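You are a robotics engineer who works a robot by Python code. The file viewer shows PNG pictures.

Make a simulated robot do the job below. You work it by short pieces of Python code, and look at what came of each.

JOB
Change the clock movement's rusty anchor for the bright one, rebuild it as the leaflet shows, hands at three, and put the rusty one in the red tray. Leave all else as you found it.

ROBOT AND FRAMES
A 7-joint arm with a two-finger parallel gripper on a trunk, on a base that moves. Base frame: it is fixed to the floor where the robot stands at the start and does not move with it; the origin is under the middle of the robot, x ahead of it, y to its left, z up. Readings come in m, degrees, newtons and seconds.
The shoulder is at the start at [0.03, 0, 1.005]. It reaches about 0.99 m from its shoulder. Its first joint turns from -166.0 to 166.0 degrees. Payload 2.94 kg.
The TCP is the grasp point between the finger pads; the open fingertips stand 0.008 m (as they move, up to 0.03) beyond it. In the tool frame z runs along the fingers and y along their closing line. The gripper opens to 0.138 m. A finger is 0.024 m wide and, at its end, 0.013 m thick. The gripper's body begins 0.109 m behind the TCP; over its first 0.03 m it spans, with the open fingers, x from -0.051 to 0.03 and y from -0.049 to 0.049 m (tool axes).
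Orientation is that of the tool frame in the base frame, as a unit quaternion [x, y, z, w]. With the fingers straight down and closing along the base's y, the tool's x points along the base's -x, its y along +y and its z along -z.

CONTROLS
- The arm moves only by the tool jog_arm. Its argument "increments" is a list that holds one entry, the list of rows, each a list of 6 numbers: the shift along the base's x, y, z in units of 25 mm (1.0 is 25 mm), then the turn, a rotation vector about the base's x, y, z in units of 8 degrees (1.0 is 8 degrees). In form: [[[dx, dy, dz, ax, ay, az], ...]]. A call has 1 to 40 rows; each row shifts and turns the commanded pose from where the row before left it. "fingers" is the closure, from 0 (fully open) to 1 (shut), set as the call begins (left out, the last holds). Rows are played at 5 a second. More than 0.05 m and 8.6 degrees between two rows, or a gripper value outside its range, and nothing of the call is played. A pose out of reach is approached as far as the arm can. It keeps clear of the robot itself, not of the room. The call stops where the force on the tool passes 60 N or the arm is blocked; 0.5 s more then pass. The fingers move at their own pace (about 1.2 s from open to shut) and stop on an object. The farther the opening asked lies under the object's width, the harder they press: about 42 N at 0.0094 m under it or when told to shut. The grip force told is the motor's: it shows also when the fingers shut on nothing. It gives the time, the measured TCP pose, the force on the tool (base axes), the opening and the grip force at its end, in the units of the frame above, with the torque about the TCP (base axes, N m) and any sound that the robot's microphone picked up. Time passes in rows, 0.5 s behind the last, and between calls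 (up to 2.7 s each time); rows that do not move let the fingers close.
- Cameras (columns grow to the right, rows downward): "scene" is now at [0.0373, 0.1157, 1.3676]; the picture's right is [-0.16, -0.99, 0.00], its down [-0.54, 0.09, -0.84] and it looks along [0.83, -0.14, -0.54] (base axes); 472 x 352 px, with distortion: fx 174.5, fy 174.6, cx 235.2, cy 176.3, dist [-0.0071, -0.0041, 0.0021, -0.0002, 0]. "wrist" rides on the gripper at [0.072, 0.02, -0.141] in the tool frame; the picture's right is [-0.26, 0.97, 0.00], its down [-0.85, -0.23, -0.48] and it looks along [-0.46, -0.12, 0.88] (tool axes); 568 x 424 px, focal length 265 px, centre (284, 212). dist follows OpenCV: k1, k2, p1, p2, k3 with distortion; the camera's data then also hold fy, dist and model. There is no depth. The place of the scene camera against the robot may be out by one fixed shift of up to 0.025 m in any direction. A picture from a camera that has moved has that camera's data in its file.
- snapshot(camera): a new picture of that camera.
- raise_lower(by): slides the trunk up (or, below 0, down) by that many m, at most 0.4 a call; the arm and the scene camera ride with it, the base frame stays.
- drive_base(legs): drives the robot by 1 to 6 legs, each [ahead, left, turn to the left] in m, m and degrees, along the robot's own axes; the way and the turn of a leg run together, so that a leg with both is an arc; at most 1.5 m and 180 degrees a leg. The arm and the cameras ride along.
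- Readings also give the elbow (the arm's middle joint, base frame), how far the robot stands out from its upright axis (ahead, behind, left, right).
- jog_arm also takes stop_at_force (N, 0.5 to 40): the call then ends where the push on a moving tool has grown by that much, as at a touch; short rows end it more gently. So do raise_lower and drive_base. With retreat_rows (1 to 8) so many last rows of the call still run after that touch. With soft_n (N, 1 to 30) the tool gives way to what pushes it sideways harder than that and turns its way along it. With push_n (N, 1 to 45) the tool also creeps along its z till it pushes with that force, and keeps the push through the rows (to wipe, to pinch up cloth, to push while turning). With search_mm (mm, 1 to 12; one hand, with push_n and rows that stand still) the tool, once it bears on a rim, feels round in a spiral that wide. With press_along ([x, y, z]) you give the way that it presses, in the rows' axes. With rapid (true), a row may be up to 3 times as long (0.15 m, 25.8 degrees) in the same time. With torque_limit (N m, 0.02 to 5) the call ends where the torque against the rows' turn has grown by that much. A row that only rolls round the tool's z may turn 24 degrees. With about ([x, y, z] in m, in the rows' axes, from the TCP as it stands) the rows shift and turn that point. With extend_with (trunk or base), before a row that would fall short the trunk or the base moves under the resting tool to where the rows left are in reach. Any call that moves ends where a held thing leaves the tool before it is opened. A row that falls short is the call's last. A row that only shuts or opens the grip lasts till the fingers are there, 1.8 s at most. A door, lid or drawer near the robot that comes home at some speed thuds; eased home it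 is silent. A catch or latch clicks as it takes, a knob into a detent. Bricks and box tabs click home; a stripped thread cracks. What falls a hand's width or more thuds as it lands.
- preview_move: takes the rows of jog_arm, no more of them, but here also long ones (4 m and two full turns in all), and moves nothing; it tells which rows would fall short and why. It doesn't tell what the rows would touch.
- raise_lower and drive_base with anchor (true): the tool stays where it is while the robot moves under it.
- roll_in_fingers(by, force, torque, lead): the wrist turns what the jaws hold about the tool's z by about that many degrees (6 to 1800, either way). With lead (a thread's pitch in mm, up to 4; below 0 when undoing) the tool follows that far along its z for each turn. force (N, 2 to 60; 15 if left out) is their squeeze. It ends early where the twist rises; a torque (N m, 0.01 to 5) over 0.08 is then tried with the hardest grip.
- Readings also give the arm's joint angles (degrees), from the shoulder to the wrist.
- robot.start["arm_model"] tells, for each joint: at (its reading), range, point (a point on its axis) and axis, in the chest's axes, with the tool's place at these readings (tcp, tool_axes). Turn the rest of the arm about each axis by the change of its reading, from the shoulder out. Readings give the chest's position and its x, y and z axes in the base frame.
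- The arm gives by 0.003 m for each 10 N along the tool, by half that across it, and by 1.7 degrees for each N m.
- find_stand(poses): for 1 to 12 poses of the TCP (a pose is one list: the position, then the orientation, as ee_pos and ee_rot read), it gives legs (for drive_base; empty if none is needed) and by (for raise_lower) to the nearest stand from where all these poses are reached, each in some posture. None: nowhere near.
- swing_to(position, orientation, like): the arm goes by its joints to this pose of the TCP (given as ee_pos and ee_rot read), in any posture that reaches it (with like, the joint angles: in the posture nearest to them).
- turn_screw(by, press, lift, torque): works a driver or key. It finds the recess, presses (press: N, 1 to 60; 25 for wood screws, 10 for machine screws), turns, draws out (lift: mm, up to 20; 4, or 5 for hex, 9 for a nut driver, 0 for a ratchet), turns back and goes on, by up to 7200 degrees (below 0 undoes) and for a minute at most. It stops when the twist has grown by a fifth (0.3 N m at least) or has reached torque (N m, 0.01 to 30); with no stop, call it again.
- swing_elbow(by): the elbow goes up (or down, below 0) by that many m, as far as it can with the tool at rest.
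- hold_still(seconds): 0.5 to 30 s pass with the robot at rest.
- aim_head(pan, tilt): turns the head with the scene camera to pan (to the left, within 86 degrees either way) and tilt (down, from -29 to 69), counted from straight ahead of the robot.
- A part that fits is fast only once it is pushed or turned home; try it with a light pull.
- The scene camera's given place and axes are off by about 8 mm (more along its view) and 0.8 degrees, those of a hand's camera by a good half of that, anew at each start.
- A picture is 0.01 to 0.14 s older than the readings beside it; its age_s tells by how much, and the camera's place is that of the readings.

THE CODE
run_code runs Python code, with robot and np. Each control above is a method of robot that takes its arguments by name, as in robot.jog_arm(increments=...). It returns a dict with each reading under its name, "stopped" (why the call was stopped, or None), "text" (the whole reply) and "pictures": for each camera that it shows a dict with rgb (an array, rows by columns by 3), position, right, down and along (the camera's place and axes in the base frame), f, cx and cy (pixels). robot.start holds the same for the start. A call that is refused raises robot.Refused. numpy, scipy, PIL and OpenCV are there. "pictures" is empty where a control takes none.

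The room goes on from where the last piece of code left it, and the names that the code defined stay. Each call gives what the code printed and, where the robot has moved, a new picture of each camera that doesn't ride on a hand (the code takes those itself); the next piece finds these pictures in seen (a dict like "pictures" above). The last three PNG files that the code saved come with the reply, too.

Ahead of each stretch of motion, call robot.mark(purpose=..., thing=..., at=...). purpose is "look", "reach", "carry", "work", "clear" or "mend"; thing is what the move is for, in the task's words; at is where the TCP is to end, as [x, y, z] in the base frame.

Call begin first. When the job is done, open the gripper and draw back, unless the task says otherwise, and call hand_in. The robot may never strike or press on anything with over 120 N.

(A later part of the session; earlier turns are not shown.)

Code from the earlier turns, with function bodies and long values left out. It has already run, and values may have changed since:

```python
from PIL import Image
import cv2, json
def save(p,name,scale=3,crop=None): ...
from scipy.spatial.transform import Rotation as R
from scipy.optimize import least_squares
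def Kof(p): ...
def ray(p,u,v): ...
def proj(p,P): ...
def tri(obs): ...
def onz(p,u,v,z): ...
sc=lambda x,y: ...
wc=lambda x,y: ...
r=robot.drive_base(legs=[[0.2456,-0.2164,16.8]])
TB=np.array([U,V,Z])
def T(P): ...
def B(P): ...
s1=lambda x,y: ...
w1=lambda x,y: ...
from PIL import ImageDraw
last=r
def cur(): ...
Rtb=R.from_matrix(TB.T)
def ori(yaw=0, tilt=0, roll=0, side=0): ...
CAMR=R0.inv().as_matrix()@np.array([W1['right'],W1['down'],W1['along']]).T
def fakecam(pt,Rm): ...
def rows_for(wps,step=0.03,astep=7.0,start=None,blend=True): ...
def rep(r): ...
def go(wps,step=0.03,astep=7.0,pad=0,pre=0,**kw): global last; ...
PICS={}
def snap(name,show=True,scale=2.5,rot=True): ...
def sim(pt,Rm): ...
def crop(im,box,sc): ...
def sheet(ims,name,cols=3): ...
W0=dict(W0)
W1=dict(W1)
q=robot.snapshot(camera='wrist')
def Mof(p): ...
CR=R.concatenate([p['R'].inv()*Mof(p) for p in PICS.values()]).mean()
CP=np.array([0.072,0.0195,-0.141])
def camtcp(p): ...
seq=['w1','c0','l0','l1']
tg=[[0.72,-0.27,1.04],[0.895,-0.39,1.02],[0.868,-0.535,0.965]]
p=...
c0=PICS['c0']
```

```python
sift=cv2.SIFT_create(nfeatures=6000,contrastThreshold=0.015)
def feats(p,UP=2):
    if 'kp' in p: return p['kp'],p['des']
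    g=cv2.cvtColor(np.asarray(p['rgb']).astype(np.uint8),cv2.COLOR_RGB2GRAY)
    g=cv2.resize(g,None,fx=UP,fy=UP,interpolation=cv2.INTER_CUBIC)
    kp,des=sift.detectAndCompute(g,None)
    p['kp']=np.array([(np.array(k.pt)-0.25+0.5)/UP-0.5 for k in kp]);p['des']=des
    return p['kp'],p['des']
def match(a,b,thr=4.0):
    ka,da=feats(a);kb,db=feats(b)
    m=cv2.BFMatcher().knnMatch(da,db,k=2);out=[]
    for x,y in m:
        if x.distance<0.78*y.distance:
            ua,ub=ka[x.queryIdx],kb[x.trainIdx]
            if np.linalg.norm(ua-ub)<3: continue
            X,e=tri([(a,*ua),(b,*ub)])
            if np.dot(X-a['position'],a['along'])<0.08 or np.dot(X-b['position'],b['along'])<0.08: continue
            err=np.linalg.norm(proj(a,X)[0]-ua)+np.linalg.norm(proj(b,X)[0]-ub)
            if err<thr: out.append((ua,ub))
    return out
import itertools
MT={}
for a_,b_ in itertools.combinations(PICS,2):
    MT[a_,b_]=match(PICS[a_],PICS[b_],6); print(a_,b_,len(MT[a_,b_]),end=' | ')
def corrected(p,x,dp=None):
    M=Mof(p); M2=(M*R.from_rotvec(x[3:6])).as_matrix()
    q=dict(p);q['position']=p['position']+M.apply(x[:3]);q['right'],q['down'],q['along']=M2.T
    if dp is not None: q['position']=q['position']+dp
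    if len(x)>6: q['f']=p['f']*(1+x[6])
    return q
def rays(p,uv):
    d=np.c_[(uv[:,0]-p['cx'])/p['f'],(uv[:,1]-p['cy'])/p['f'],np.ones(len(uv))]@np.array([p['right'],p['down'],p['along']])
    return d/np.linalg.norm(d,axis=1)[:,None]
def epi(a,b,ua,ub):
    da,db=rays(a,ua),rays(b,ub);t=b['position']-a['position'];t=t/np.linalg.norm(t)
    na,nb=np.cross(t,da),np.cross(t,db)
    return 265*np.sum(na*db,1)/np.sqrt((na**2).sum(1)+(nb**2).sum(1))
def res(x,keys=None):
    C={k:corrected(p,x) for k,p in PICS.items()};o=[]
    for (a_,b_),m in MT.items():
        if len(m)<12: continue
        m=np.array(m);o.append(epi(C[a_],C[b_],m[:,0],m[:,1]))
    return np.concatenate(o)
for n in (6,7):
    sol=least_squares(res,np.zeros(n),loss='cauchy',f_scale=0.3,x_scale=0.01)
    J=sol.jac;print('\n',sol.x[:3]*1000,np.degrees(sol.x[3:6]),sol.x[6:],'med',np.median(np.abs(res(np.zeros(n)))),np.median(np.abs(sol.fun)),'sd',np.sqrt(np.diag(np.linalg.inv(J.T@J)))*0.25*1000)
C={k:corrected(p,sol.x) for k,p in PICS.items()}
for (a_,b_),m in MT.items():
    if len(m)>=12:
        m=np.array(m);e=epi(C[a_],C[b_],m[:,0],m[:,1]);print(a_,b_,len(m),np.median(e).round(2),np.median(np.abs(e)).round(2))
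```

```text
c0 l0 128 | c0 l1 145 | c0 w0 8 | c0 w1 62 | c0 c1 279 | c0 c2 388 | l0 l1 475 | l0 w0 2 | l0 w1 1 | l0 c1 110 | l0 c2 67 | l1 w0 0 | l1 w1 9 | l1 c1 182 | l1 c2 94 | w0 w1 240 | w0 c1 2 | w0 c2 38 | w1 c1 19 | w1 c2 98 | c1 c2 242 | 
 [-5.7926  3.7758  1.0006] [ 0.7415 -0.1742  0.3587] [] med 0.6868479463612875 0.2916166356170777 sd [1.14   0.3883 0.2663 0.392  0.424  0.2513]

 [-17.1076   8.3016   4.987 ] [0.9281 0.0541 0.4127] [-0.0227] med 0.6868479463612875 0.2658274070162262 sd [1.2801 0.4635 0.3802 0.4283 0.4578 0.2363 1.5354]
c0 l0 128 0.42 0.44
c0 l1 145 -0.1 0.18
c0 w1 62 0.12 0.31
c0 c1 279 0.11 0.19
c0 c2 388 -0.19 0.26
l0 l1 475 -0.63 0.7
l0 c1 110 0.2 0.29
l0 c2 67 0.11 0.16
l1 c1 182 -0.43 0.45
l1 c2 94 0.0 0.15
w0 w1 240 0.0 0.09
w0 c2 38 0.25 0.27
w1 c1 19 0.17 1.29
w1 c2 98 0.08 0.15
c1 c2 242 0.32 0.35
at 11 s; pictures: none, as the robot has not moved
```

```python
p=snap('c2b',show=False); print(p['position'],PICS['c2']['position'],p['along'],PICS['c2']['along'])
g=lambda p:cv2.cvtColor(np.asarray(p['rgb']).astype(np.uint8),cv2.COLOR_RGB2GRAY).astype(np.float32)
print(cv2.phaseCorrelate(g(p)[40:160,190:380],g(PICS['c2'])[40:160,190:380]))
def zoom(p,box,sc,name=None,pts=None,lines=None,grid=10,gamma=1.0):
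    rgb=np.asarray(p['rgb'] if isinstance(p,dict) else p)
    if gamma!=1: rgb=(255*(rgb/255.)**gamma)
    im=Image.fromarray(rgb.astype(np.uint8)).crop(box); im=im.resize((int(im.width*sc),int(im.height*sc)),Image.BICUBIC); d=ImageDraw.Draw(im)
    f=lambda q:((q[0]-box[0])*sc,(q[1]-box[1])*sc)
    if grid:
        for x in range(-(-box[0]//grid)*grid,box[2],grid): d.line([f((x,box[1])),(f((x,0))[0],8)],fill='cyan');d.text((f((x,0))[0]+2,8),str(x),fill='cyan')
        for y in range(-(-box[1]//grid)*grid,box[3],grid): d.line([f((box[0],y)),(8,f((0,y))[1])],fill='cyan');d.text((10,f((0,y))[1]-5),str(y),fill='cyan')
    for L in lines or []: d.line([f(q) for q in L],fill=(255,0,0))
    for q in (pts if pts is not None else []):
        x,y=f(q);d.line([(x-4,y),(x+4,y)],fill=(0,255,0));d.line([(x,y-4),(x,y+4)],fill=(0,255,0))
    if name: im.save(name)
    return im
zoom(PICS['c2'],(190,130,360,300),8,'a.png')
sheet([zoom(PICS['l0'],(110,210,190,300),10),zoom(PICS['l0'],(380,145,460,235),10)],'b.png',2)
zoom(PICS['c1'],(365,25,445,105),14,'c.png')
```

```text
[ 0.7106 -0.0878  1.163 ] [ 0.7106 -0.0878  1.163 ] [ 0.4761  0.0147 -0.8793] [ 0.4761  0.0147 -0.8793]
((-0.006825822071249377, 0.001685371542102132), 1.000162853507532)
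at 11 s; pictures: a.png, b.png, c.png
```

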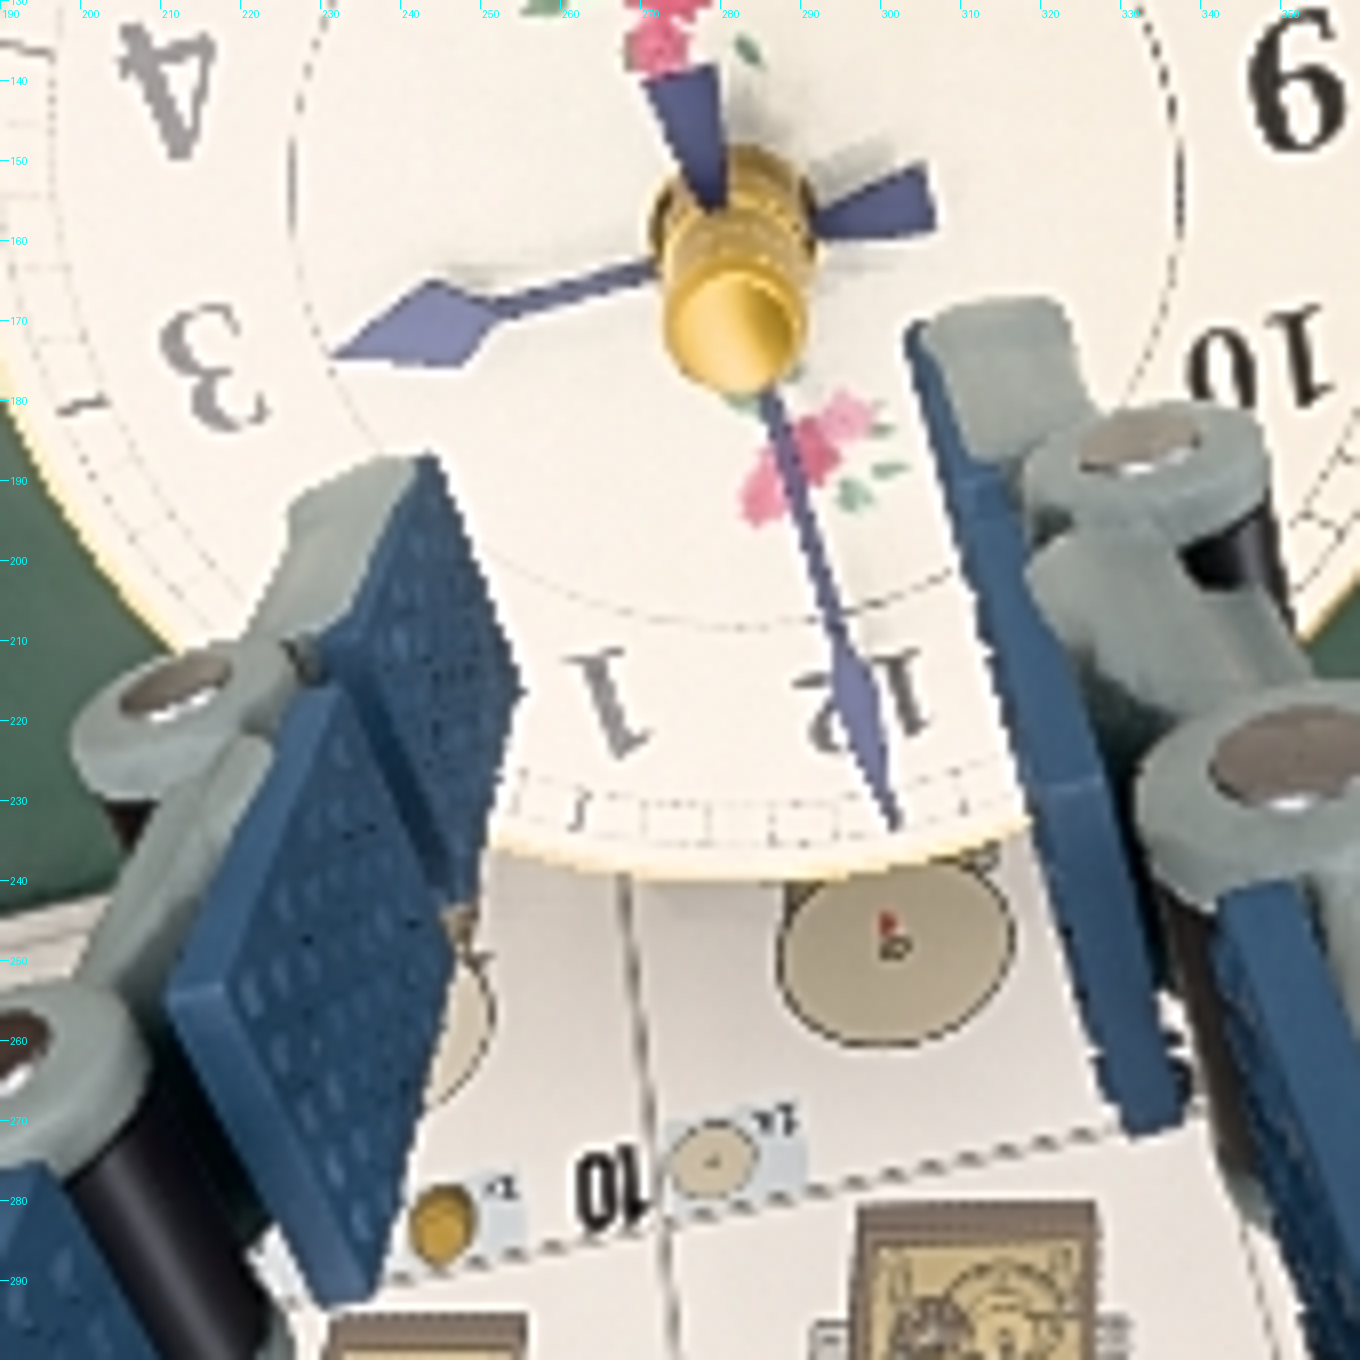

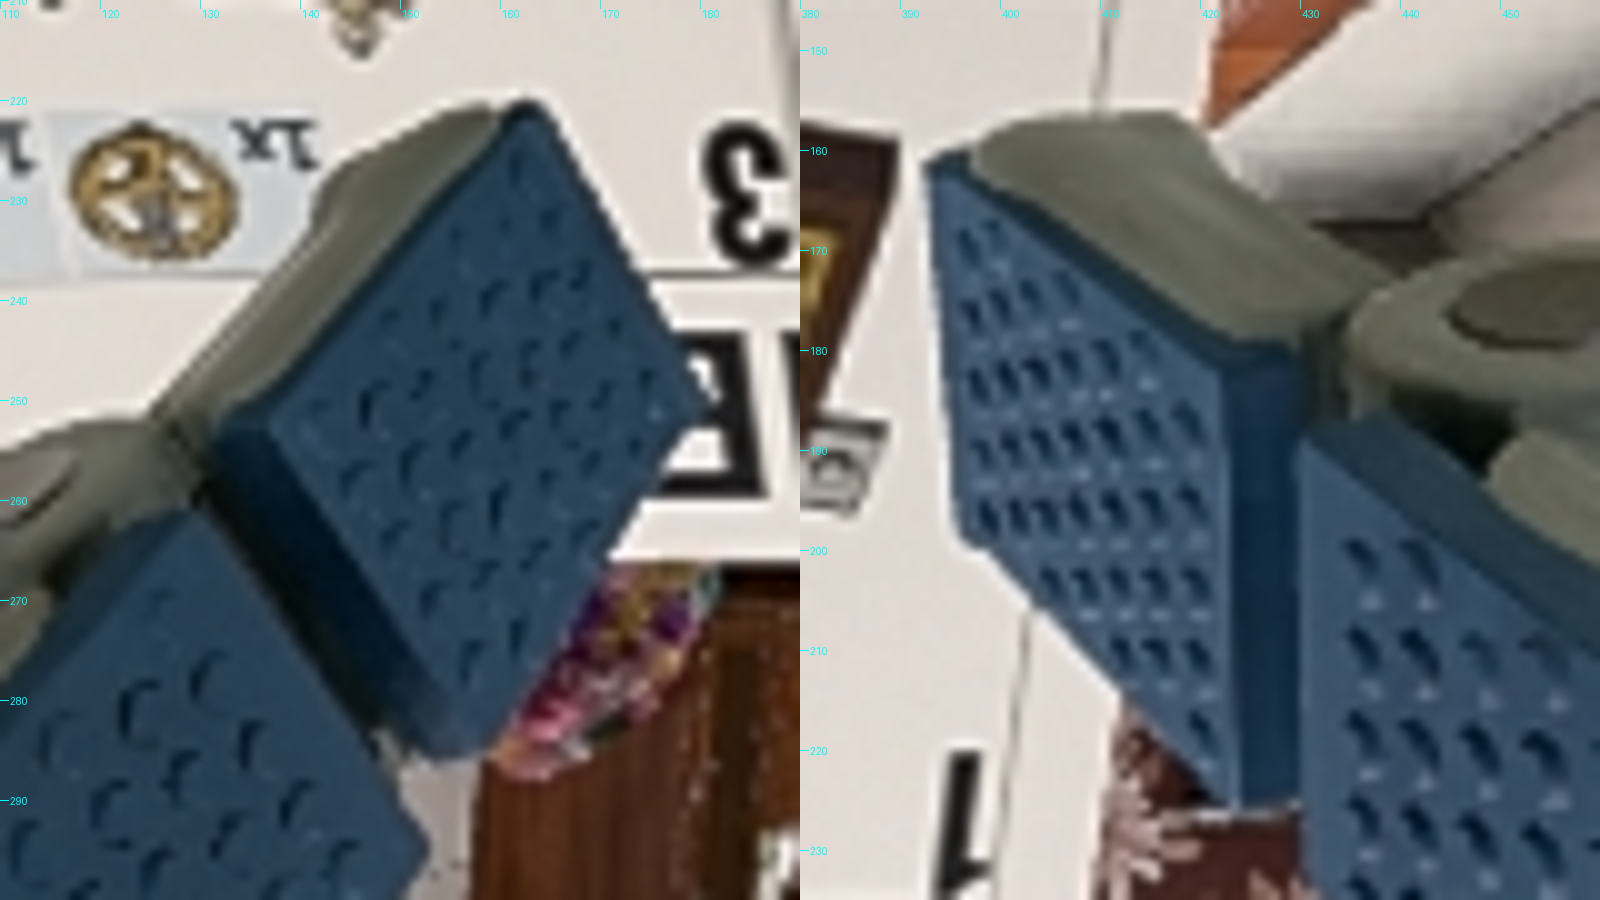

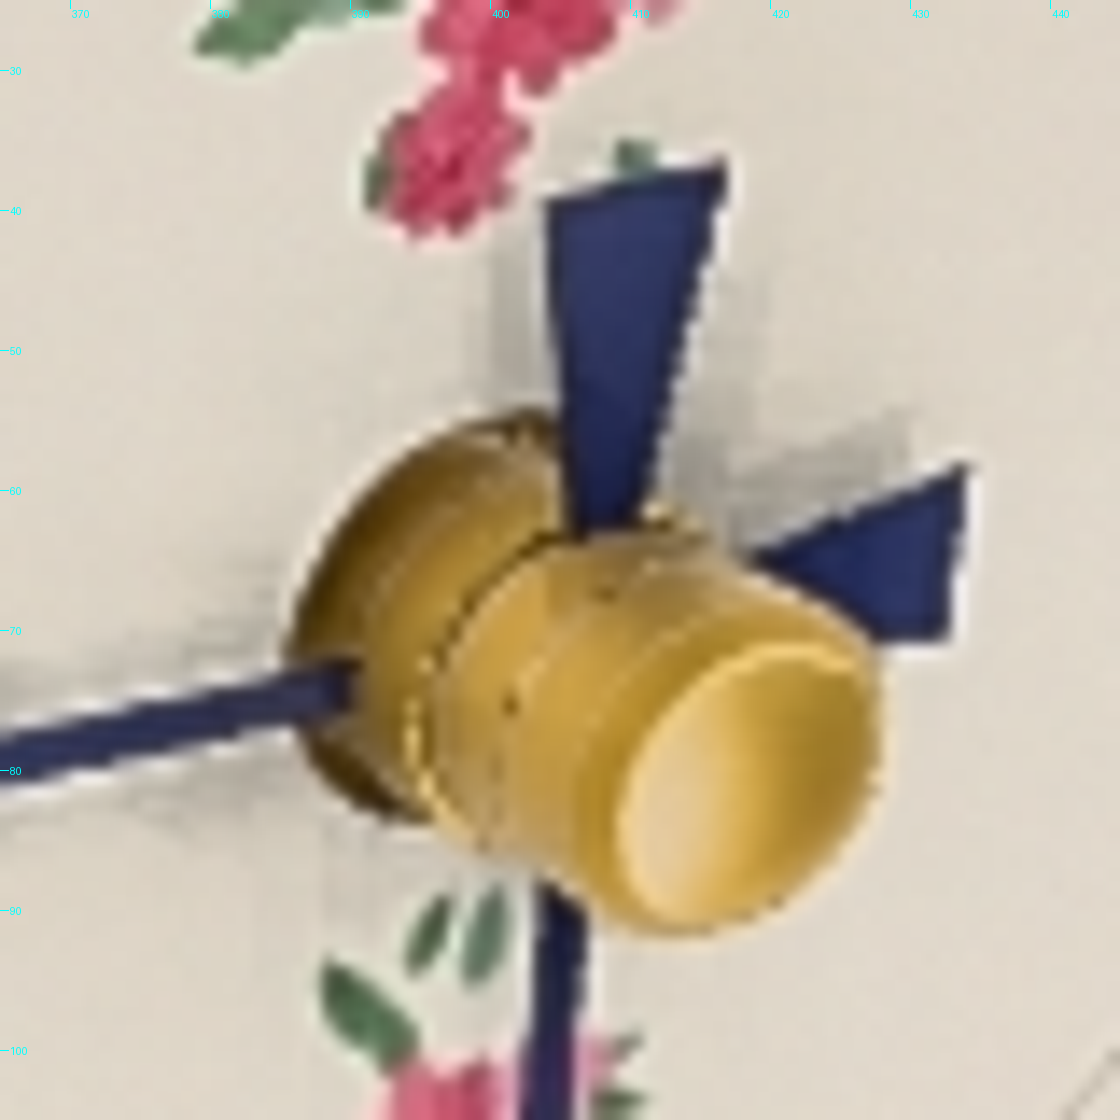

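```python
CRm=CR.as_matrix()
def toolcam(x):
    M=(CR*R.from_rotvec(x[3:6])).as_matrix()
    return dict(position=CP+CR.apply(x[:3]),right=M[:,0],down=M[:,1],along=M[:,2],f=265.4,cx=284.,cy=212.)
FO=[(-1,1,'a',0.1378,(163.8,220.5)),(-1,-1,'a',0.1378,(181,250.8)),(-1,1,'b',0.1378,(136.7,252.3)),(-1,-1,'b',0.1378,(157.5,285.3)),
(1,1,'a',0.1378,(392.6,161.5)),(1,-1,'a',0.1378,(395.5,198.5)),(1,1,'b',0.1378,(422,182)),(1,-1,'b',0.1378,(423.5,225.7)),
(-1,1,'c',0.0394,(244.2,187)),(-1,-1,'c',0.0394,(255.3,216.3)),(1,1,'c',0.0394,(303,170.5)),
(-1,1,'d',0.0394,(217.3,253.6)),(-1,-1,'d',0.0394,(236.3,292)),(1,1,'d',0.0394,(319.3,228.4)),(1,-1,'d',0.0394,(330.5,271.5))]
def fres(x,g):
    c=toolcam(x);zz=dict(zip('abcd',g[:4]));o=[]
    for sy,sx,k,w_,uv in FO:
        hw=g[4] if k!='d' else g[6]; dl=g[5] if k!='d' else g[7]
        o+=list(proj(c,[sx*hw,sy*(w_/2+dl),zz[k]])[0]-uv)
    return np.array(o)
g0=np.array([0.008,-0.02,0.028,-0.035,0.012,0,0.012,0])
so=least_squares(lambda y:np.r_[fres(y[:6],y[6:])/0.4,y[:3]/0.004,y[3:6]/0.007,(y[6]-0.008)/0.001,y[11]/0.0007],np.r_[np.zeros(6),g0],x_scale=0.01)
print('fingers only',so.x[:3]*1000,np.degrees(so.x[3:6]),so.x[6:]*1000,fres(so.x[:6],so.x[6:]).round(1)); print(toolcam(so.x)['position'])
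keys=['w0','w1','c0','l0','l1','c1','c2']
def corr2(p,x,d):
    q=corrected(p,x[:6],d[:3]); Rd=R.from_rotvec(d[3:6])
    for k in('right','down','along'): q[k]=Rd.apply(q[k])
    return q
def res2(y,sp,sr):
    x=y[:6];g=y[6:14];D=y[14:].reshape(-1,6)
    C={k:corr2(PICS[k],x,D[i]) for i,k in enumerate(keys)};o=[]
    for (a_,b_),m in MT.items():
        if len(m)<12: continue
        m=np.array(m)+0.5;e=epi(C[a_],C[b_],m[:,0],m[:,1])/0.25;o.append(np.sign(e)*np.sqrt(np.log1p(e**2))*0.6)
    return np.r_[np.concatenate(o),fres(x,g)/0.4,x[:3]/0.004,x[3:6]/0.007,(g[0]-0.008)/0.001,g[5]/0.0007,(D[:,:3]/sp).ravel(),(D[:,3:]/sr).ravel()]
s2=least_squares(res2,np.r_[so.x,np.zeros(6*len(keys))],args=(0.0006,0.001),x_scale=0.01)
y=s2.x;print(y[:3]*1000,np.degrees(y[3:6]),y[6:14]*1000,toolcam(y)['position']);D=y[14:].reshape(-1,6)
for i,k in enumerate(keys): print(k,T(D[i,:3])*1000,T(np.degrees(D[i,3:])),'read-cam',T(PICS[k]['tcp']-camtcp(PICS[k])[0])*1000,PICS[k]['age_s'])
C={k:corr2(PICS[k],y,D[i]) for i,k in enumerate(keys)}
for (a_,b_),m in MT.items():
    if len(m)>=12:
        m=np.array(m)+0.5;e=epi(C[a_],C[b_],m[:,0],m[:,1]);print(a_,b_,len(m),np.median(e).round(2),np.median(np.abs(e)).round(2),end=' | ')
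print(fres(y[:6],y[6:14]).round(1))
```

```text
fingers only [4.1811 0.9834 6.9438] [ 1.6146 -0.1212  0.3167] [  7.6477 -25.8387  30.2423 -43.8521  11.4723   0.5248  11.2209   2.1369] [-0.2 -0.2 -1.  -0.6 -0.1  0.1  0.8  0.9  0.3 -0.6  0.9 -0.8 -1.   0.3 -0.4  0.4  0.2 -0.3 -0.1 -0.2  0.3  0.6  0.2 -0.6 -0.2  0.   0.3  0.4 -0.1
  0.2]
[ 0.0669  0.0224 -0.1354]
[ 3.9912 -0.4255  5.3832] [ 0.7063 -0.0202  0.382 ] [  5.5747 -27.5302  27.0678 -45.0227  11.524    0.5037  11.4276   2.2959] [ 0.0688  0.0228 -0.1361]
w0 [0.0789 0.0383 0.2971] [-0.0384  0.0017 -0.0146] read-cam [ 2.2385  0.587  -0.618 ] 0.049
w1 [0.3923 0.184  0.082 ] [-0.0159 -0.0031  0.0483] read-cam [ 1.7422  1.4779 -0.3598] 0.029
c0 [-0.4862 -0.2268  0.6578] [ 0.021  -0.0216 -0.0455] read-cam [-0.2165  0.4943  1.2521] 0.027
l0 [ 0.5112  0.3009 -1.3346] [0.0048 0.0341 0.0155] read-cam [ 0.3159  0.5938 -1.8876] 0.051
l1 [-0.9435  0.0674  0.4825] [-0.0186 -0.0087  0.0409] read-cam [-0.705  -0.6983  0.5384] 0.026
c1 [-0.2092  0.151  -0.0738] [ 0.0184  0.0254 -0.018 ] read-cam [ 0.2405 -1.0642 -0.8724] 0.033
c2 [ 0.6562 -0.5149 -0.1109] [-0.0084 -0.0771  0.025 ] read-cam [1.3459 0.6188 0.581 ] 0.038
c0 l0 128 0.01 0.14 | c0 l1 145 0.01 0.12 | c0 w1 62 0.01 0.09 | c0 c1 279 0.0 0.11 | c0 c2 388 0.0 0.1 | l0 l1 475 0.0 0.08 | l0 c1 110 -0.01 0.1 | l0 c2 67 -0.02 0.11 | l1 c1 182 0.02 0.1 | l1 c2 94 -0.0 0.11 | w0 w1 240 -0.0 0.06 | w0 c2 38 0.03 0.16 | w1 c1 19 0.04 1.42 | w1 c2 98 -0.0 0.08 | c1 c2 242 0.02 0.13 | [-0.6 -0.4 -1.1 -1.   0.1  0.3  1.3  0.7  0.6 -0.9  1.  -1.  -1.   0.9 -0.8  0.8 -0.4 -0.4 -0.4 -0.2  0.3  0.4  0.2 -0.6  0.1 -0.1  0.5  0.5  0.
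  0.2]
at 11 s; pictures: none, as the robot has not moved
```

```python
import scipy.sparse as sp, scipy.sparse.linalg as spl
from scipy.spatial import cKDTree
F=265.4
MOUNT=y[:6].copy()
def skew(v): 
    v=np.atleast_2d(v);S=np.zeros((len(v),3,3));S[:,0,1]=-v[:,2];S[:,0,2]=v[:,1];S[:,1,0]=v[:,2];S[:,1,2]=-v[:,0];S[:,2,0]=-v[:,1];S[:,2,1]=v[:,0];return S
def tprior(p):
    a,Ra=camtcp(p); return (a+p['tcp'])/2,R.concatenate([Ra,p['R']]).mean([0.6,0.4])
def cam_from_tool(t,Rt,x=None):
    x=MOUNT if x is None else x
    return t+Rt.apply(CP+CR.apply(x[:3])),Rt*CR*R.from_rotvec(x[3:6])
def tool_from_cam(c,Rc,x=None):
    x=MOUNT if x is None else x
    Rt=Rc*R.from_rotvec(x[3:6]).inv()*CR.inv(); return c-Rt.apply(CP+CR.apply(x[:3])),Rt
def cam(k):
    """located camera in TABLE coordinates"""
    p=PICS[k] if isinstance(k,str) else k; M=TB@p['Rc'].as_matrix()
    return dict(rgb=p['rgb'],position=T(p['c']),right=M[:,0],down=M[:,1],along=M[:,2],f=F,cx=284.,cy=212.)
def tool(k):
    p=PICS[k];t,Rt=tool_from_cam(p['c'],p['Rc']);return T(t),Rt
def ypr(Rm): return (Rtb.inv()*Rm*ori().inv()*Rtb).as_euler('ZYX',degrees=True)
def bcam(p):
    M=p['Rc'].as_matrix();return dict(position=p['c'],right=M[:,0],down=M[:,1],along=M[:,2],f=F,cx=284.,cy=212.)
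for i,k in enumerate(keys):
    PICS[k]['c']=C[k]['position'];PICS[k]['Rc']=Mof(C[k])
PICS.pop('c2b',None)
MOVABLE=[lambda X:(np.hypot(X[:,0]-0.73,X[:,1]+0.311)<0.115)&(X[:,2]>0.826), lambda X:(X[:,0]>0.58)&(X[:,0]<0.83)&(X[:,1]<-0.41)&(X[:,1]>-0.67)&(X[:,2]>0.7), lambda X:(X[:,0]>0.61)&(X[:,0]<0.77)&(X[:,1]>-0.2)&(X[:,1]<0.07)&(X[:,2]>0.806)]
def movable(Xb):
    X=T(Xb);m=np.zeros(len(X),bool)
    for f in MOVABLE:m|=f(X)
    return m
def pairmatch(ka,kb,thr=0.6):
    a,b=PICS[ka],PICS[kb];pa,da=feats(a);pb,db=feats(b);pa=pa+0.5;pb=pb+0.5
    if np.linalg.norm(a['c']-b['c'])<0.02: return []
    m=cv2.BFMatcher().knnMatch(da,db,k=2)
    ij=np.array([(x.queryIdx,x.trainIdx) for x,y_ in m if x.distance<0.8*y_.distance]).reshape(-1,2)
    if not len(ij): return []
    e=epi(bcam(a),bcam(b),pa[ij[:,0]],pb[ij[:,1]]);ok=(np.abs(e)<thr)&(np.linalg.norm(pa[ij[:,0]]-pb[ij[:,1]],axis=1)>3)
    return ij[ok]
PM={}
def build(keys,iters=6,verbose=True,fit_mount=True):
    global MAP,MOUNT
    par={}
    def fd(a):
        while par.setdefault(a,a)!=a: par[a]=par[par[a]];a=par[a]
        return a
    for a_,b_ in itertools.combinations(keys,2):
        if (a_,b_) not in PM: PM[a_,b_]=pairmatch(a_,b_)
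        for i,j in PM[a_,b_]: par[fd((a_,int(i)))]=fd((b_,int(j)))
    tr={}
    for n in list(par): tr.setdefault(fd(n),[]).append(n)
    BC={k:bcam(PICS[k]) for k in keys};X=[];OB=[];DES=[]
    for t in tr.values():
        t=list({k:(k,i) for k,i in t}.values())
        if len(t)<2: continue
        obs=[(BC[k],*(PICS[k]['kp'][i]+0.5)) for k,i in t];P,_=tri(obs)
        if min(np.dot(P-o[0]['position'],o[0]['along']) for o in obs)<0.12 or np.linalg.norm(P)>6: continue
        if max(np.linalg.norm(proj(o[0],P)[0]-o[1:]) for o in obs)>0.9: continue
        ds=np.array([(P-o[0]['position'])/np.linalg.norm(P-o[0]['position']) for o in obs])
        if (ds@ds.T).min()>np.cos(np.radians(4)): continue
        if movable(P[None])[0] and not all(k in keys0 for k,_ in t): continue
        for k,i in t: OB.append((keys.index(k),len(X),*(PICS[k]['kp'][i]+0.5)));DES.append(PICS[k]['des'][i])
        X.append(P)
    X=np.array(X);OB=np.array(OB);ci=OB[:,0].astype(int);li=OB[:,1].astype(int);uv=OB[:,2:];nc=len(keys);nl=len(X)
    for it in range(iters):
        Cs=np.array([PICS[k]['c'] for k in keys]);Ms=np.array([PICS[k]['Rc'].as_matrix() for k in keys])
        d=X[li]-Cs[ci];q=np.einsum('nji,nj->ni',Ms[ci],d);e=np.c_[284+F*q[:,0]/q[:,2],212+F*q[:,1]/q[:,2]]-uv
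        Jq=np.zeros((len(q),2,3));Jq[:,0,0]=Jq[:,1,1]=F/q[:,2];Jq[:,:,2]=-F*q[:,:2]/q[:,2:]**2
        JX=Jq@Ms[ci].transpose(0,2,1);Jc=np.concatenate([-JX,JX@skew(d)],2)
        w=1/0.25/np.sqrt(1+(e**2).sum(1)/0.25**2);n=len(q)
        rr=np.arange(2*n).reshape(n,2,1)
        A=sp.coo_matrix((np.r_[(Jc*w[:,None,None]).ravel(),(JX*w[:,None,None]).ravel()],(np.r_[np.broadcast_to(rr,(n,2,6)).ravel(),np.broadcast_to(rr,(n,2,3)).ravel()],np.r_[np.broadcast_to(6+ci[:,None,None]*6+np.arange(6),(n,2,6)).ravel(),np.broadcast_to(6+nc*6+li[:,None,None]*3+np.arange(3),(n,2,3)).ravel()])),shape=(2*n,6+nc*6+nl*3)).tocsr()
        b=(e*w[:,None]).ravel()
        P2=np.zeros((6*nc+6,6+6*nc));b2=np.zeros(6*nc+6)
        for i,k in enumerate(keys):
            p=PICS[k];t0,R0_=tprior(p);sg=p.get('sg',1)
            def f(z):
                t,Rt=tool_from_cam(p['c']+z[6:9],R.from_rotvec(z[9:12])*p['Rc'],MOUNT+z[:6]);return np.r_[(t-t0)/0.0006,(Rt*R0_.inv()).as_rotvec()/0.0008]/sg
            f0=f(np.zeros(12));Jn=np.array([(f(np.eye(12)[j]*1e-6)-f0)/1e-6 for j in range(12)]).T
            P2[6*i:6*i+6,:6]=Jn[:,:6];P2[6*i:6*i+6,6+6*i:12+6*i]=Jn[:,6:];b2[6*i:6*i+6]=f0
        P2[-6:,:6]=np.diag(1/MSD) if fit_mount else np.eye(6)*1e7;b2[-6:]=(MOUNT-M0)/MSD if fit_mount else 0
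        H=(A.T@A).tocsr();g_=A.T@b;m=6+6*nc
        Hcc=H[:m,:m].toarray()+P2.T@P2;gc=g_[:m]+P2.T@b2;Hcl=H[:m,m:]
        Hl=np.zeros((nl,3,3));JW=JX*w[:,None,None];np.add.at(Hl,li,JW.transpose(0,2,1)@JW)
        Hi=sp.bsr_matrix((np.linalg.inv(Hl+np.eye(3)*1e-3),np.arange(nl),np.arange(nl+1))).tocsr()
        W_=Hcl@Hi;S=Hcc-(W_@Hcl.T).toarray();dc=-np.linalg.solve(S,gc-W_@g_[m:]);dl=-Hi@(g_[m:]+Hcl.T@dc)
        MOUNT=MOUNT+dc[:6];X=X+dl.reshape(-1,3)
        for i,k in enumerate(keys): PICS[k]['c']=PICS[k]['c']+dc[6+6*i:9+6*i];PICS[k]['Rc']=R.from_rotvec(dc[9+6*i:12+6*i])*PICS[k]['Rc']
    ok=~movable(X)[li]&(np.linalg.norm(e,axis=1)<0.6)
    MAP=dict(X=X[li][ok],des=np.array(DES)[ok],id=li[ok],cov=np.linalg.inv(Hl+np.eye(3)*1e-3)[li][ok])
    if verbose: print('landmarks',nl,'obs',n,'med',np.median(np.linalg.norm(e,axis=1)).round(3),'mount',MOUNT[:3]*1000,np.degrees(MOUNT[3:]),'cam in tool',toolcam(MOUNT)['position'],'sd',np.sqrt(np.diag(np.linalg.inv(S))[:3])*1000)
M0=np.array([0.004,0,0.006,0.012,0,0.006]);MSD=np.array([0.001,0.002,0.002,0.01,0.01,0.01])
keys0=list(keys);KEYS=list(keys)
build(KEYS)
def localize(k,verbose=True):
    p=PICS[k];kp,des=feats(p);kp=kp+0.5;t0,R0_=tprior(p);c,Rc=cam_from_tool(t0,R0_);p['c'],p['Rc']=c,Rc
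    bc=bcam(p);X=MAP['X'];fr=(X-c)@bc['along']>0.1;idx=np.where(fr)[0];uv=proj(bc,X[idx]);tree=cKDTree(kp);best={}
    for j,nb in zip(idx,tree.query_ball_point(uv,5.0)):
        if not nb: continue
        d=np.linalg.norm(des[nb]-MAP['des'][j],axis=1);i=int(np.argmin(d))
        if d[i]<230 and (MAP['id'][j] not in best or d[i]<best[MAP['id'][j]][0]): best[MAP['id'][j]]=(d[i],j,nb[i])
    if len(best)<8:
        if verbose: print(k,'not located',len(best)); 
        p['sd']=np.ones(3)*0.6; return
    J=np.array([v[1] for v in best.values()]);I=np.array([v[2] for v in best.values()]);Xm=X[J];um=kp[I]
    for it in range(12):
        M=p['Rc'].as_matrix();d=Xm-p['c'];q=d@M;e=np.c_[284+F*q[:,0]/q[:,2],212+F*q[:,1]/q[:,2]]-um
        Jq=np.zeros((len(q),2,3));Jq[:,0,0]=Jq[:,1,1]=F/q[:,2];Jq[:,:,2]=-F*q[:,:2]/q[:,2:]**2;JX=Jq@M.T;Jc=np.concatenate([-JX,JX@skew(d)],2)
        s2_=0.22**2+np.einsum('nij,njk,nik->n',JX,MAP['cov'][J],JX)/2
        w=1/np.sqrt(s2_+(e**2).sum(1)*(0.1 if it<3 else 1))
        A=np.r_[(Jc*w[:,None,None]).reshape(-1,6),np.diag([1/0.0007]*3+[1/0.001]*3)];b=np.r_[(e*w[:,None]).ravel(),(p['c']-c)/0.0007,(p['Rc']*Rc.inv()).as_rotvec()/0.001]
        dx=-np.linalg.lstsq(A,b,rcond=None)[0];p['c']=p['c']+dx[:3];p['Rc']=R.from_rotvec(dx[3:])*p['Rc']
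    t,Rt=tool(k);G=np.c_[np.eye(3),-skew(B(t)-p['c'])[0]];p['sd']=np.sqrt(np.diag(TB@G@np.linalg.inv(A.T@A)@G.T@TB.T))*1000
    if verbose: print(k,'tcp',t,'ypr',ypr(Rt).round(2),'n',len(e),'med',np.median(np.linalg.norm(e,axis=1)).round(2),'sd',p['sd'].round(2),'vs reading',((t-T(t0))*1000).round(1))
for k in KEYS: print(k,tool(k)[0],ypr(tool(k)[1]))
snap('c2b',show=False);localize('c2b')
def tr3(*obs): 
    X,e=tri([(cam(k),u,v) for k,u,v in obs]);return X,e
c0z=lambda x,y:('c0',175+x/14,100+y/14);c1z=lambda x,y:('c1',365+x/14,25+y/14);c2z=lambda x,y:('c2',190+x/8,130+y/8)
print('captop',*tr3(c0z(803,748),c1z(748,790),c2z(733,333)))
print('min tip',*tr3(c0z(1080,1445),('c1',997/2.5,411/2.5),c2z(897,832)))
print('min tail L',*tr3(c0z(672,270),c1z(545,200),c2z(643,80)),'R',*tr3(c0z(803,254),c1z(729,160),c2z(718,63)))
print('hour tip',*tr3(c0z(130,637),('c1',841/2.5,214/2.5),c2z(328,356)))
print('hour tail',*tr3(c0z(1172,420),c1z(970,462),c2z(927,161)),*tr3(c0z(1192,542),c1z(948,643),c2z(937,230)))
print('dial',*tr3(c0z(880,190),c1z(633,160),c2z(748,47)))
```

```text
landmarks 1609 obs 3681 med 0.088 mount [ 4.1918 -1.2431  5.6955] [0.47   0.0478 0.4504] cam in tool [ 0.0693  0.0231 -0.1354] sd [0.9626 0.8327 0.8842]
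w0 [0.4221 0.0946 1.0317] [-16.9861   0.0227   0.0247]
w1 [ 0.585  -0.0343  1.0318] [0.2786 0.0658 0.0409]
c0 [ 0.7182 -0.2703  1.0409] [  7.3987 -14.7565  -1.6375]
l0 [ 0.8958 -0.3896  1.0183] [ 22.3869 -47.8621 -17.3068]
l1 [ 0.8683 -0.5324  0.9649] [ 20.7278 -43.2906 -14.2056]
c1 [ 0.7597 -0.4201  1.0217] [  3.931  -11.8314  -0.9345]
c2 [ 0.727  -0.3116  1.0222] [ 0.1367 -0.0318 -0.0515]
c2b tcp [ 0.727  -0.3116  1.0222] ypr [ 0.14 -0.03 -0.05] n 478 med 0.13 sd [0.06 0.06 0.05] vs reading [ 0.5 -0.6 -0.2]
captop [ 0.7303 -0.3097  0.9415] [0.0003, 0.0002, 0.0001]
min tip [ 0.8096 -0.3098  0.9203] [0.0012, 0.0009, 0.0004]
min tail L [ 0.7066 -0.3136  0.9208] [0.0001, 0.0, 0.0001] R [ 0.7066 -0.305   0.9218] [0.0001, 0.0001, 0.0001]
hour tip [ 0.7302 -0.3614  0.911 ] [0.0001, 0.0001, 0.0001]
hour tail [ 0.7261 -0.2854  0.9114] [0.0002, 0.0001, 0.0003] [ 0.7345 -0.2859  0.9126] [0.0001, 0.0003, 0.0003]
dial [ 0.7094 -0.3024  0.9047] [0.0004, 0.0005, 0.0001]
at 11 s; pictures: none, as the robot has not moved
```

```python
def circ(c,ctr,r_,z,n=40): 
    a=np.linspace(0,2*np.pi,n+1);return proj(c,np.c_[ctr[0]+r_*np.cos(a),ctr[1]+r_*np.sin(a),np.full(n+1,z)])
def around(k,P,half,sc,circles=(),pts=(),lines=(),gamma=1.0,grid=10):
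    c=cam(k);u,v=proj(c,P)[0];box=(int(u-half),int(v-half),int(u-half)+2*half,int(v-half)+2*half)
    L=[circ(c,*x) for x in circles]+[proj(c,l) for l in lines]
    return zoom(c,box,sc,lines=L,pts=proj(c,pts) if len(pts) else None,gamma=gamma,grid=grid)
AX=np.array([0.7303,-0.3096])
cs=[(AX,0.0058,0.9415),(AX,0.007,0.9385),(AX,0.007,0.928),(AX,0.007,0.921),(AX,0.0085,0.919),(AX,0.0085,0.912),(AX,0.0100,0.905)]
sheet([around(k,[*AX,0.925],28,10,cs) for k in('c0','c1','c2')]+[around(k,[*AX,0.925],28,10) for k in('c0','c1','c2')],'a.png',3)
sheet([around('c2',[*AX,0.905],115,4,[(AX,0.088,0.905)]),around('w1',[*AX,0.905],115,4,[(AX,0.088,0.905)])],'b.png',2)
```

```text
at 11 s; pictures: a.png, b.png
```

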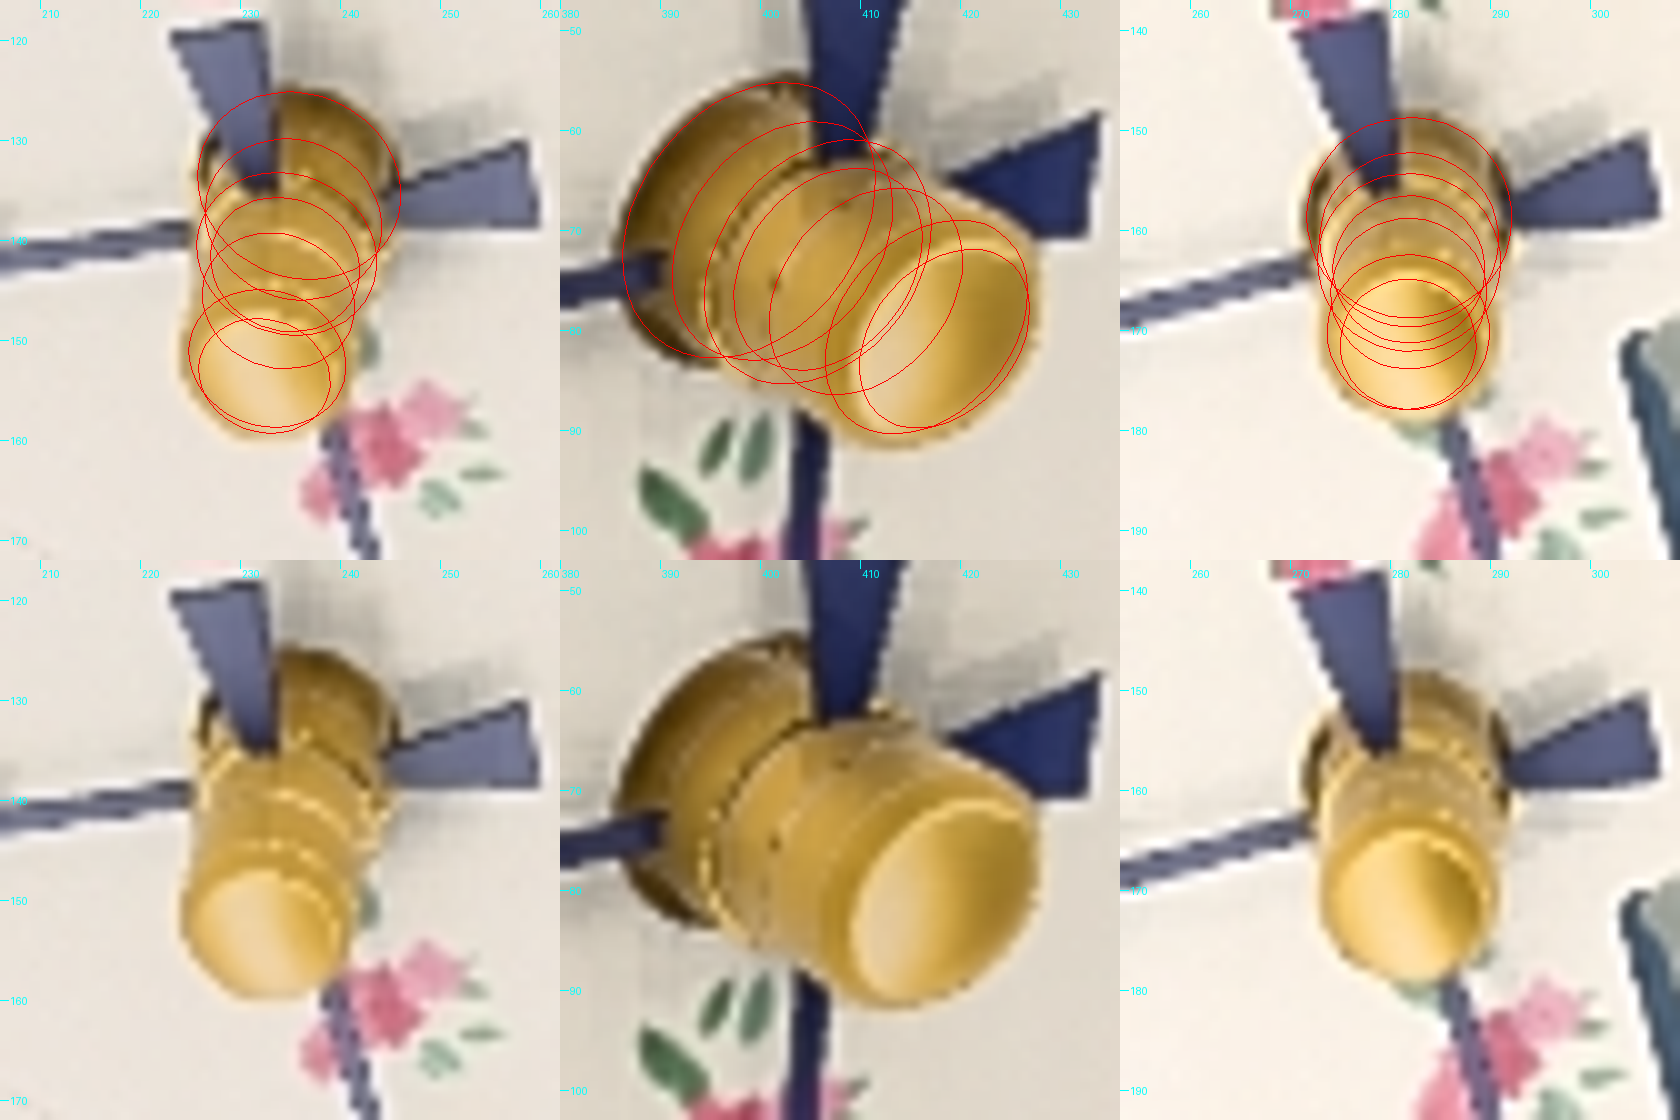

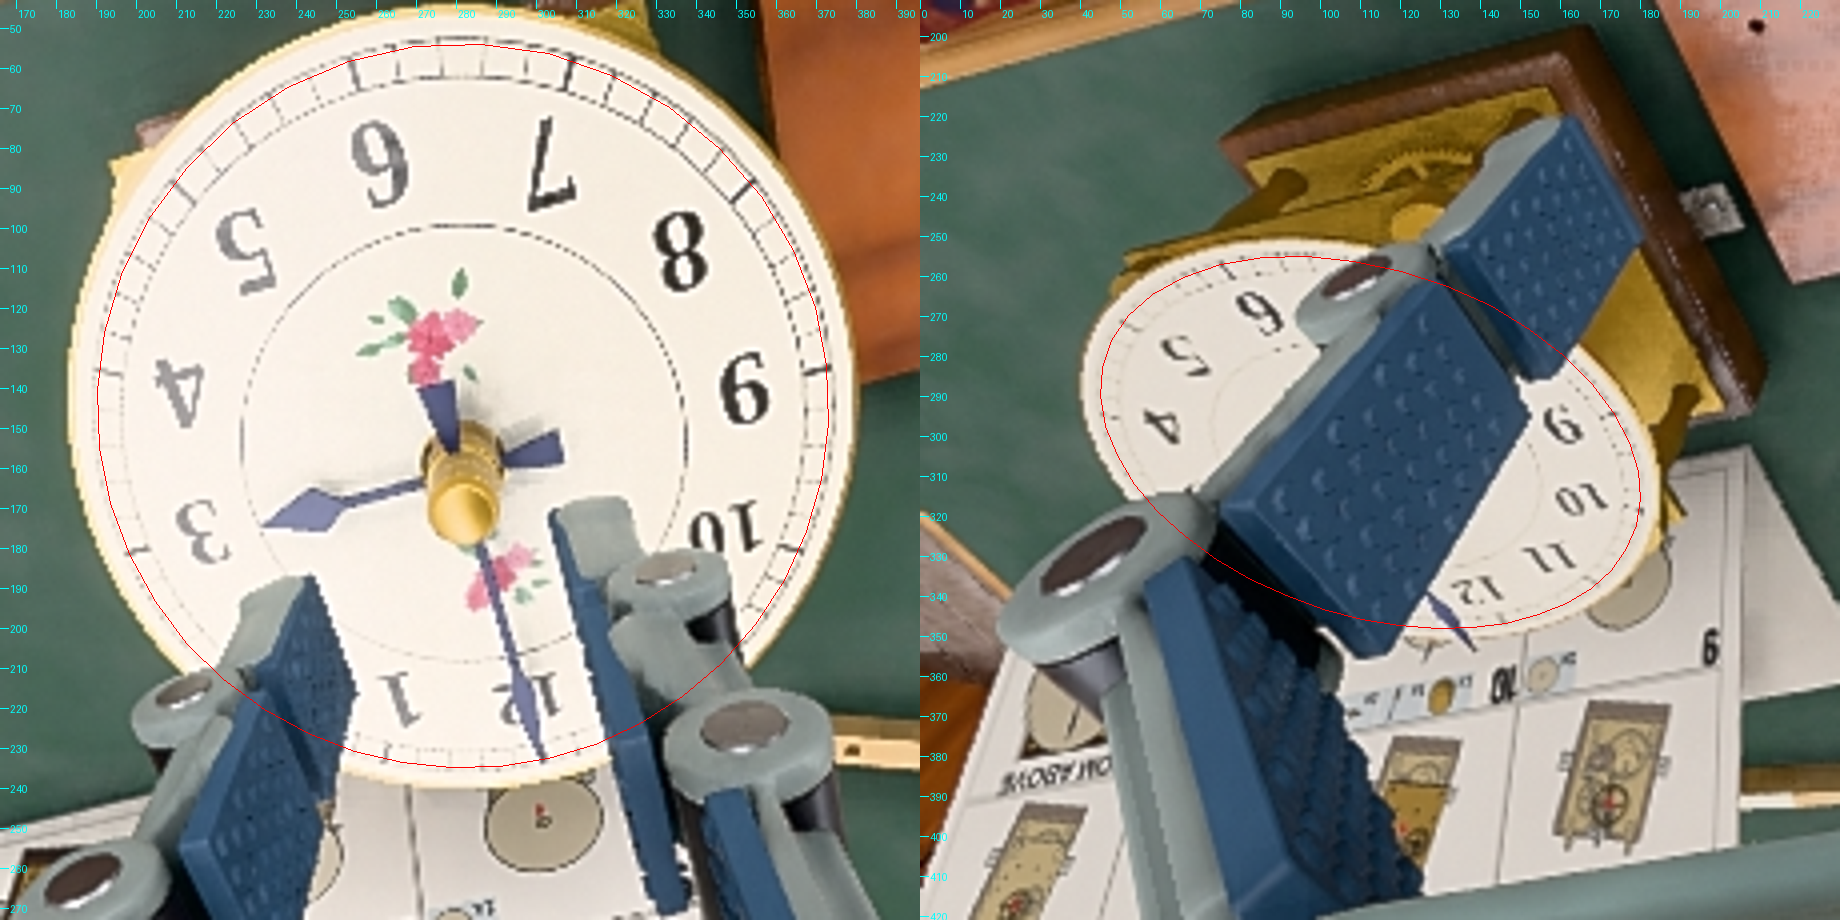

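```python
def ortho(k,u0,u1,v0,v1,z,res=0.001,grid=0.05,gamma=1.0,pts=(),lines=()):
    c=cam(k);us=np.arange(u1,u0,-res)-res/2;vs=np.arange(v1,v0,-res)-res/2;VV,UU=np.meshgrid(vs,us)
    uv=proj(c,np.c_[UU.ravel(),VV.ravel(),np.full(UU.size,z)]).reshape(*UU.shape,2).astype(np.float32)-0.5
    rgb=np.asarray(c['rgb']).astype(np.uint8)
    if gamma!=1: rgb=(255*(rgb/255.)**gamma).astype(np.uint8)
    im=Image.fromarray(cv2.remap(rgb,uv[...,0],uv[...,1],cv2.INTER_CUBIC));d=ImageDraw.Draw(im)
    f=lambda q:((v1-q[1])/res,(u1-q[0])/res)
    if grid:
        for a in np.arange(np.ceil(u0/grid)*grid,u1,grid):
            d.text((2,(u1-a)/res-5),'%.3f'%a,fill='cyan')
            for b in np.arange(np.ceil(v0/grid)*grid,v1,grid):
                x,y_=f((a,b));d.line([(x-2,y_),(x+2,y_)],fill='cyan');d.line([(x,y_-2),(x,y_+2)],fill='cyan')
        for b in np.arange(np.ceil(v0/grid)*grid,v1,grid): d.text(((v1-b)/res-14,2),'%.3f'%b,fill='cyan')
    for L in lines: d.line([f(q) for q in L],fill=(255,0,0))
    for q in pts:
        x,y_=f(q);d.line([(x-5,y_),(x+5,y_)],fill=(0,255,0));d.line([(x,y_-5),(x,y_+5)],fill=(0,255,0))
    return im
for n,o in [('leafletBR',[('c0',131/2.5,518/2.5),('c1',317/2.5,496/2.5),('c2',248/2.5,667/2.5)]),('hole7',[('c0',907/2.5,212/2.5),('c2',1001/2.5,276/2.5),('w1',590/2.5,606/2.5)]),('hole6',[('c0',1085/2.5,185/2.5),('c2',1184/2.5,227/2.5),('w1',720/2.5,577/2.5)]),('hole4',[('c2',962/2.5,81/2.5),('w1',523/2.5,493/2.5),('w0',579/2.5,766/2.5)]),('key',[('c2',1089/2.5,357/2.5),('c0',977/2.5,303/2.5),('w1',672/2.5,657/2.5)]),('anchor tip',[('w0',651/2.5,783/2.5),('w1',626/2.5,498/2.5)]),('fp corner',[('c2',193.5,83),('c0',355/2.5,100/2.5),('w1',51.5,254)])]: print(n,*tr3(*o))
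sheet([ortho('w1',0.53,1.2,-0.3,0.3,0.79,0.0007),ortho('c2',0.53,1.2,-0.75,-0.15,0.785,0.0007)],'a.png',2)
def tipfit():
    so=least_squares(lambda g:fres(MOUNT,g),g0,x_scale=0.01);print(so.x*1000,so.fun.round(1))
    c=toolcam(MOUNT)
    for sy,sx,k,w_,uv in FO:
        o,d=ray(c,*uv);P=o+d*(sx*0.0115-o[0])/d[0];print(sy,sx,k,P*1000)
tipfit()
```

```text
leafletBR [ 0.865  -0.6832  0.7881] [0.0005, 0.0004, 0.0007]
hole7 [ 0.7407 -0.1549  0.7954] [0.0001, 0.0003, 0.0003]
hole6 [ 0.7419 -0.0646  0.7947] [0.0002, 0.0002, 0.0001]
hole4 [ 0.6509 -0.1661  0.7946] [0.0003, 0.0001, 0.0003]
key [ 0.7947 -0.1132  0.7988] [0.0002, 0.0003, 0.0005]
anchor tip [ 0.6493 -0.0924  0.8473] [0.0003, 0.0003]
fp corner [ 0.6448 -0.3745  0.8723] [0.0003, 0.0003, 0.0001]
[  5.8406 -27.0714  27.4185 -44.3871  11.5222   0.5584  11.4751   2.378 ] [-1.4 -0.2 -1.8 -0.9 -0.6  0.6  0.8  0.8  0.1 -0.9  0.4 -1.1 -1.8  1.  -1.6  0.7 -1.1 -0.4 -1.1 -0.3 -0.3  0.2 -0.6 -0.5 -0.6 -0.1 -0.2  0.5 -0.6
  0.1]
-1 1 a [ 11.5    -68.1645   5.0365]
-1 -1 a [-11.5    -67.5791   4.1738]
-1 1 b [ 11.5    -69.4272 -26.5656]
-1 -1 b [-11.5    -70.3255 -26.2081]
1 1 a [11.5    69.0006  4.6836]
1 -1 a [-11.5     68.7978   4.7192]
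1 1 b [ 11.5     70.4663 -26.5346]
1 -1 b [-11.5     70.3058 -26.8037]
-1 1 c [ 11.5    -19.2901  26.0927]
-1 -1 c [-11.5    -19.3492  26.4929]
1 1 c [11.5    20.4841 27.7551]
-1 1 d [ 11.5    -21.6449 -44.9539]
-1 -1 d [-11.5    -21.7751 -44.5353]
1 1 d [ 11.5     22.2178 -44.1277]
1 -1 d [-11.5     22.3453 -44.3784]
at 11 s; pictures: a.png
```

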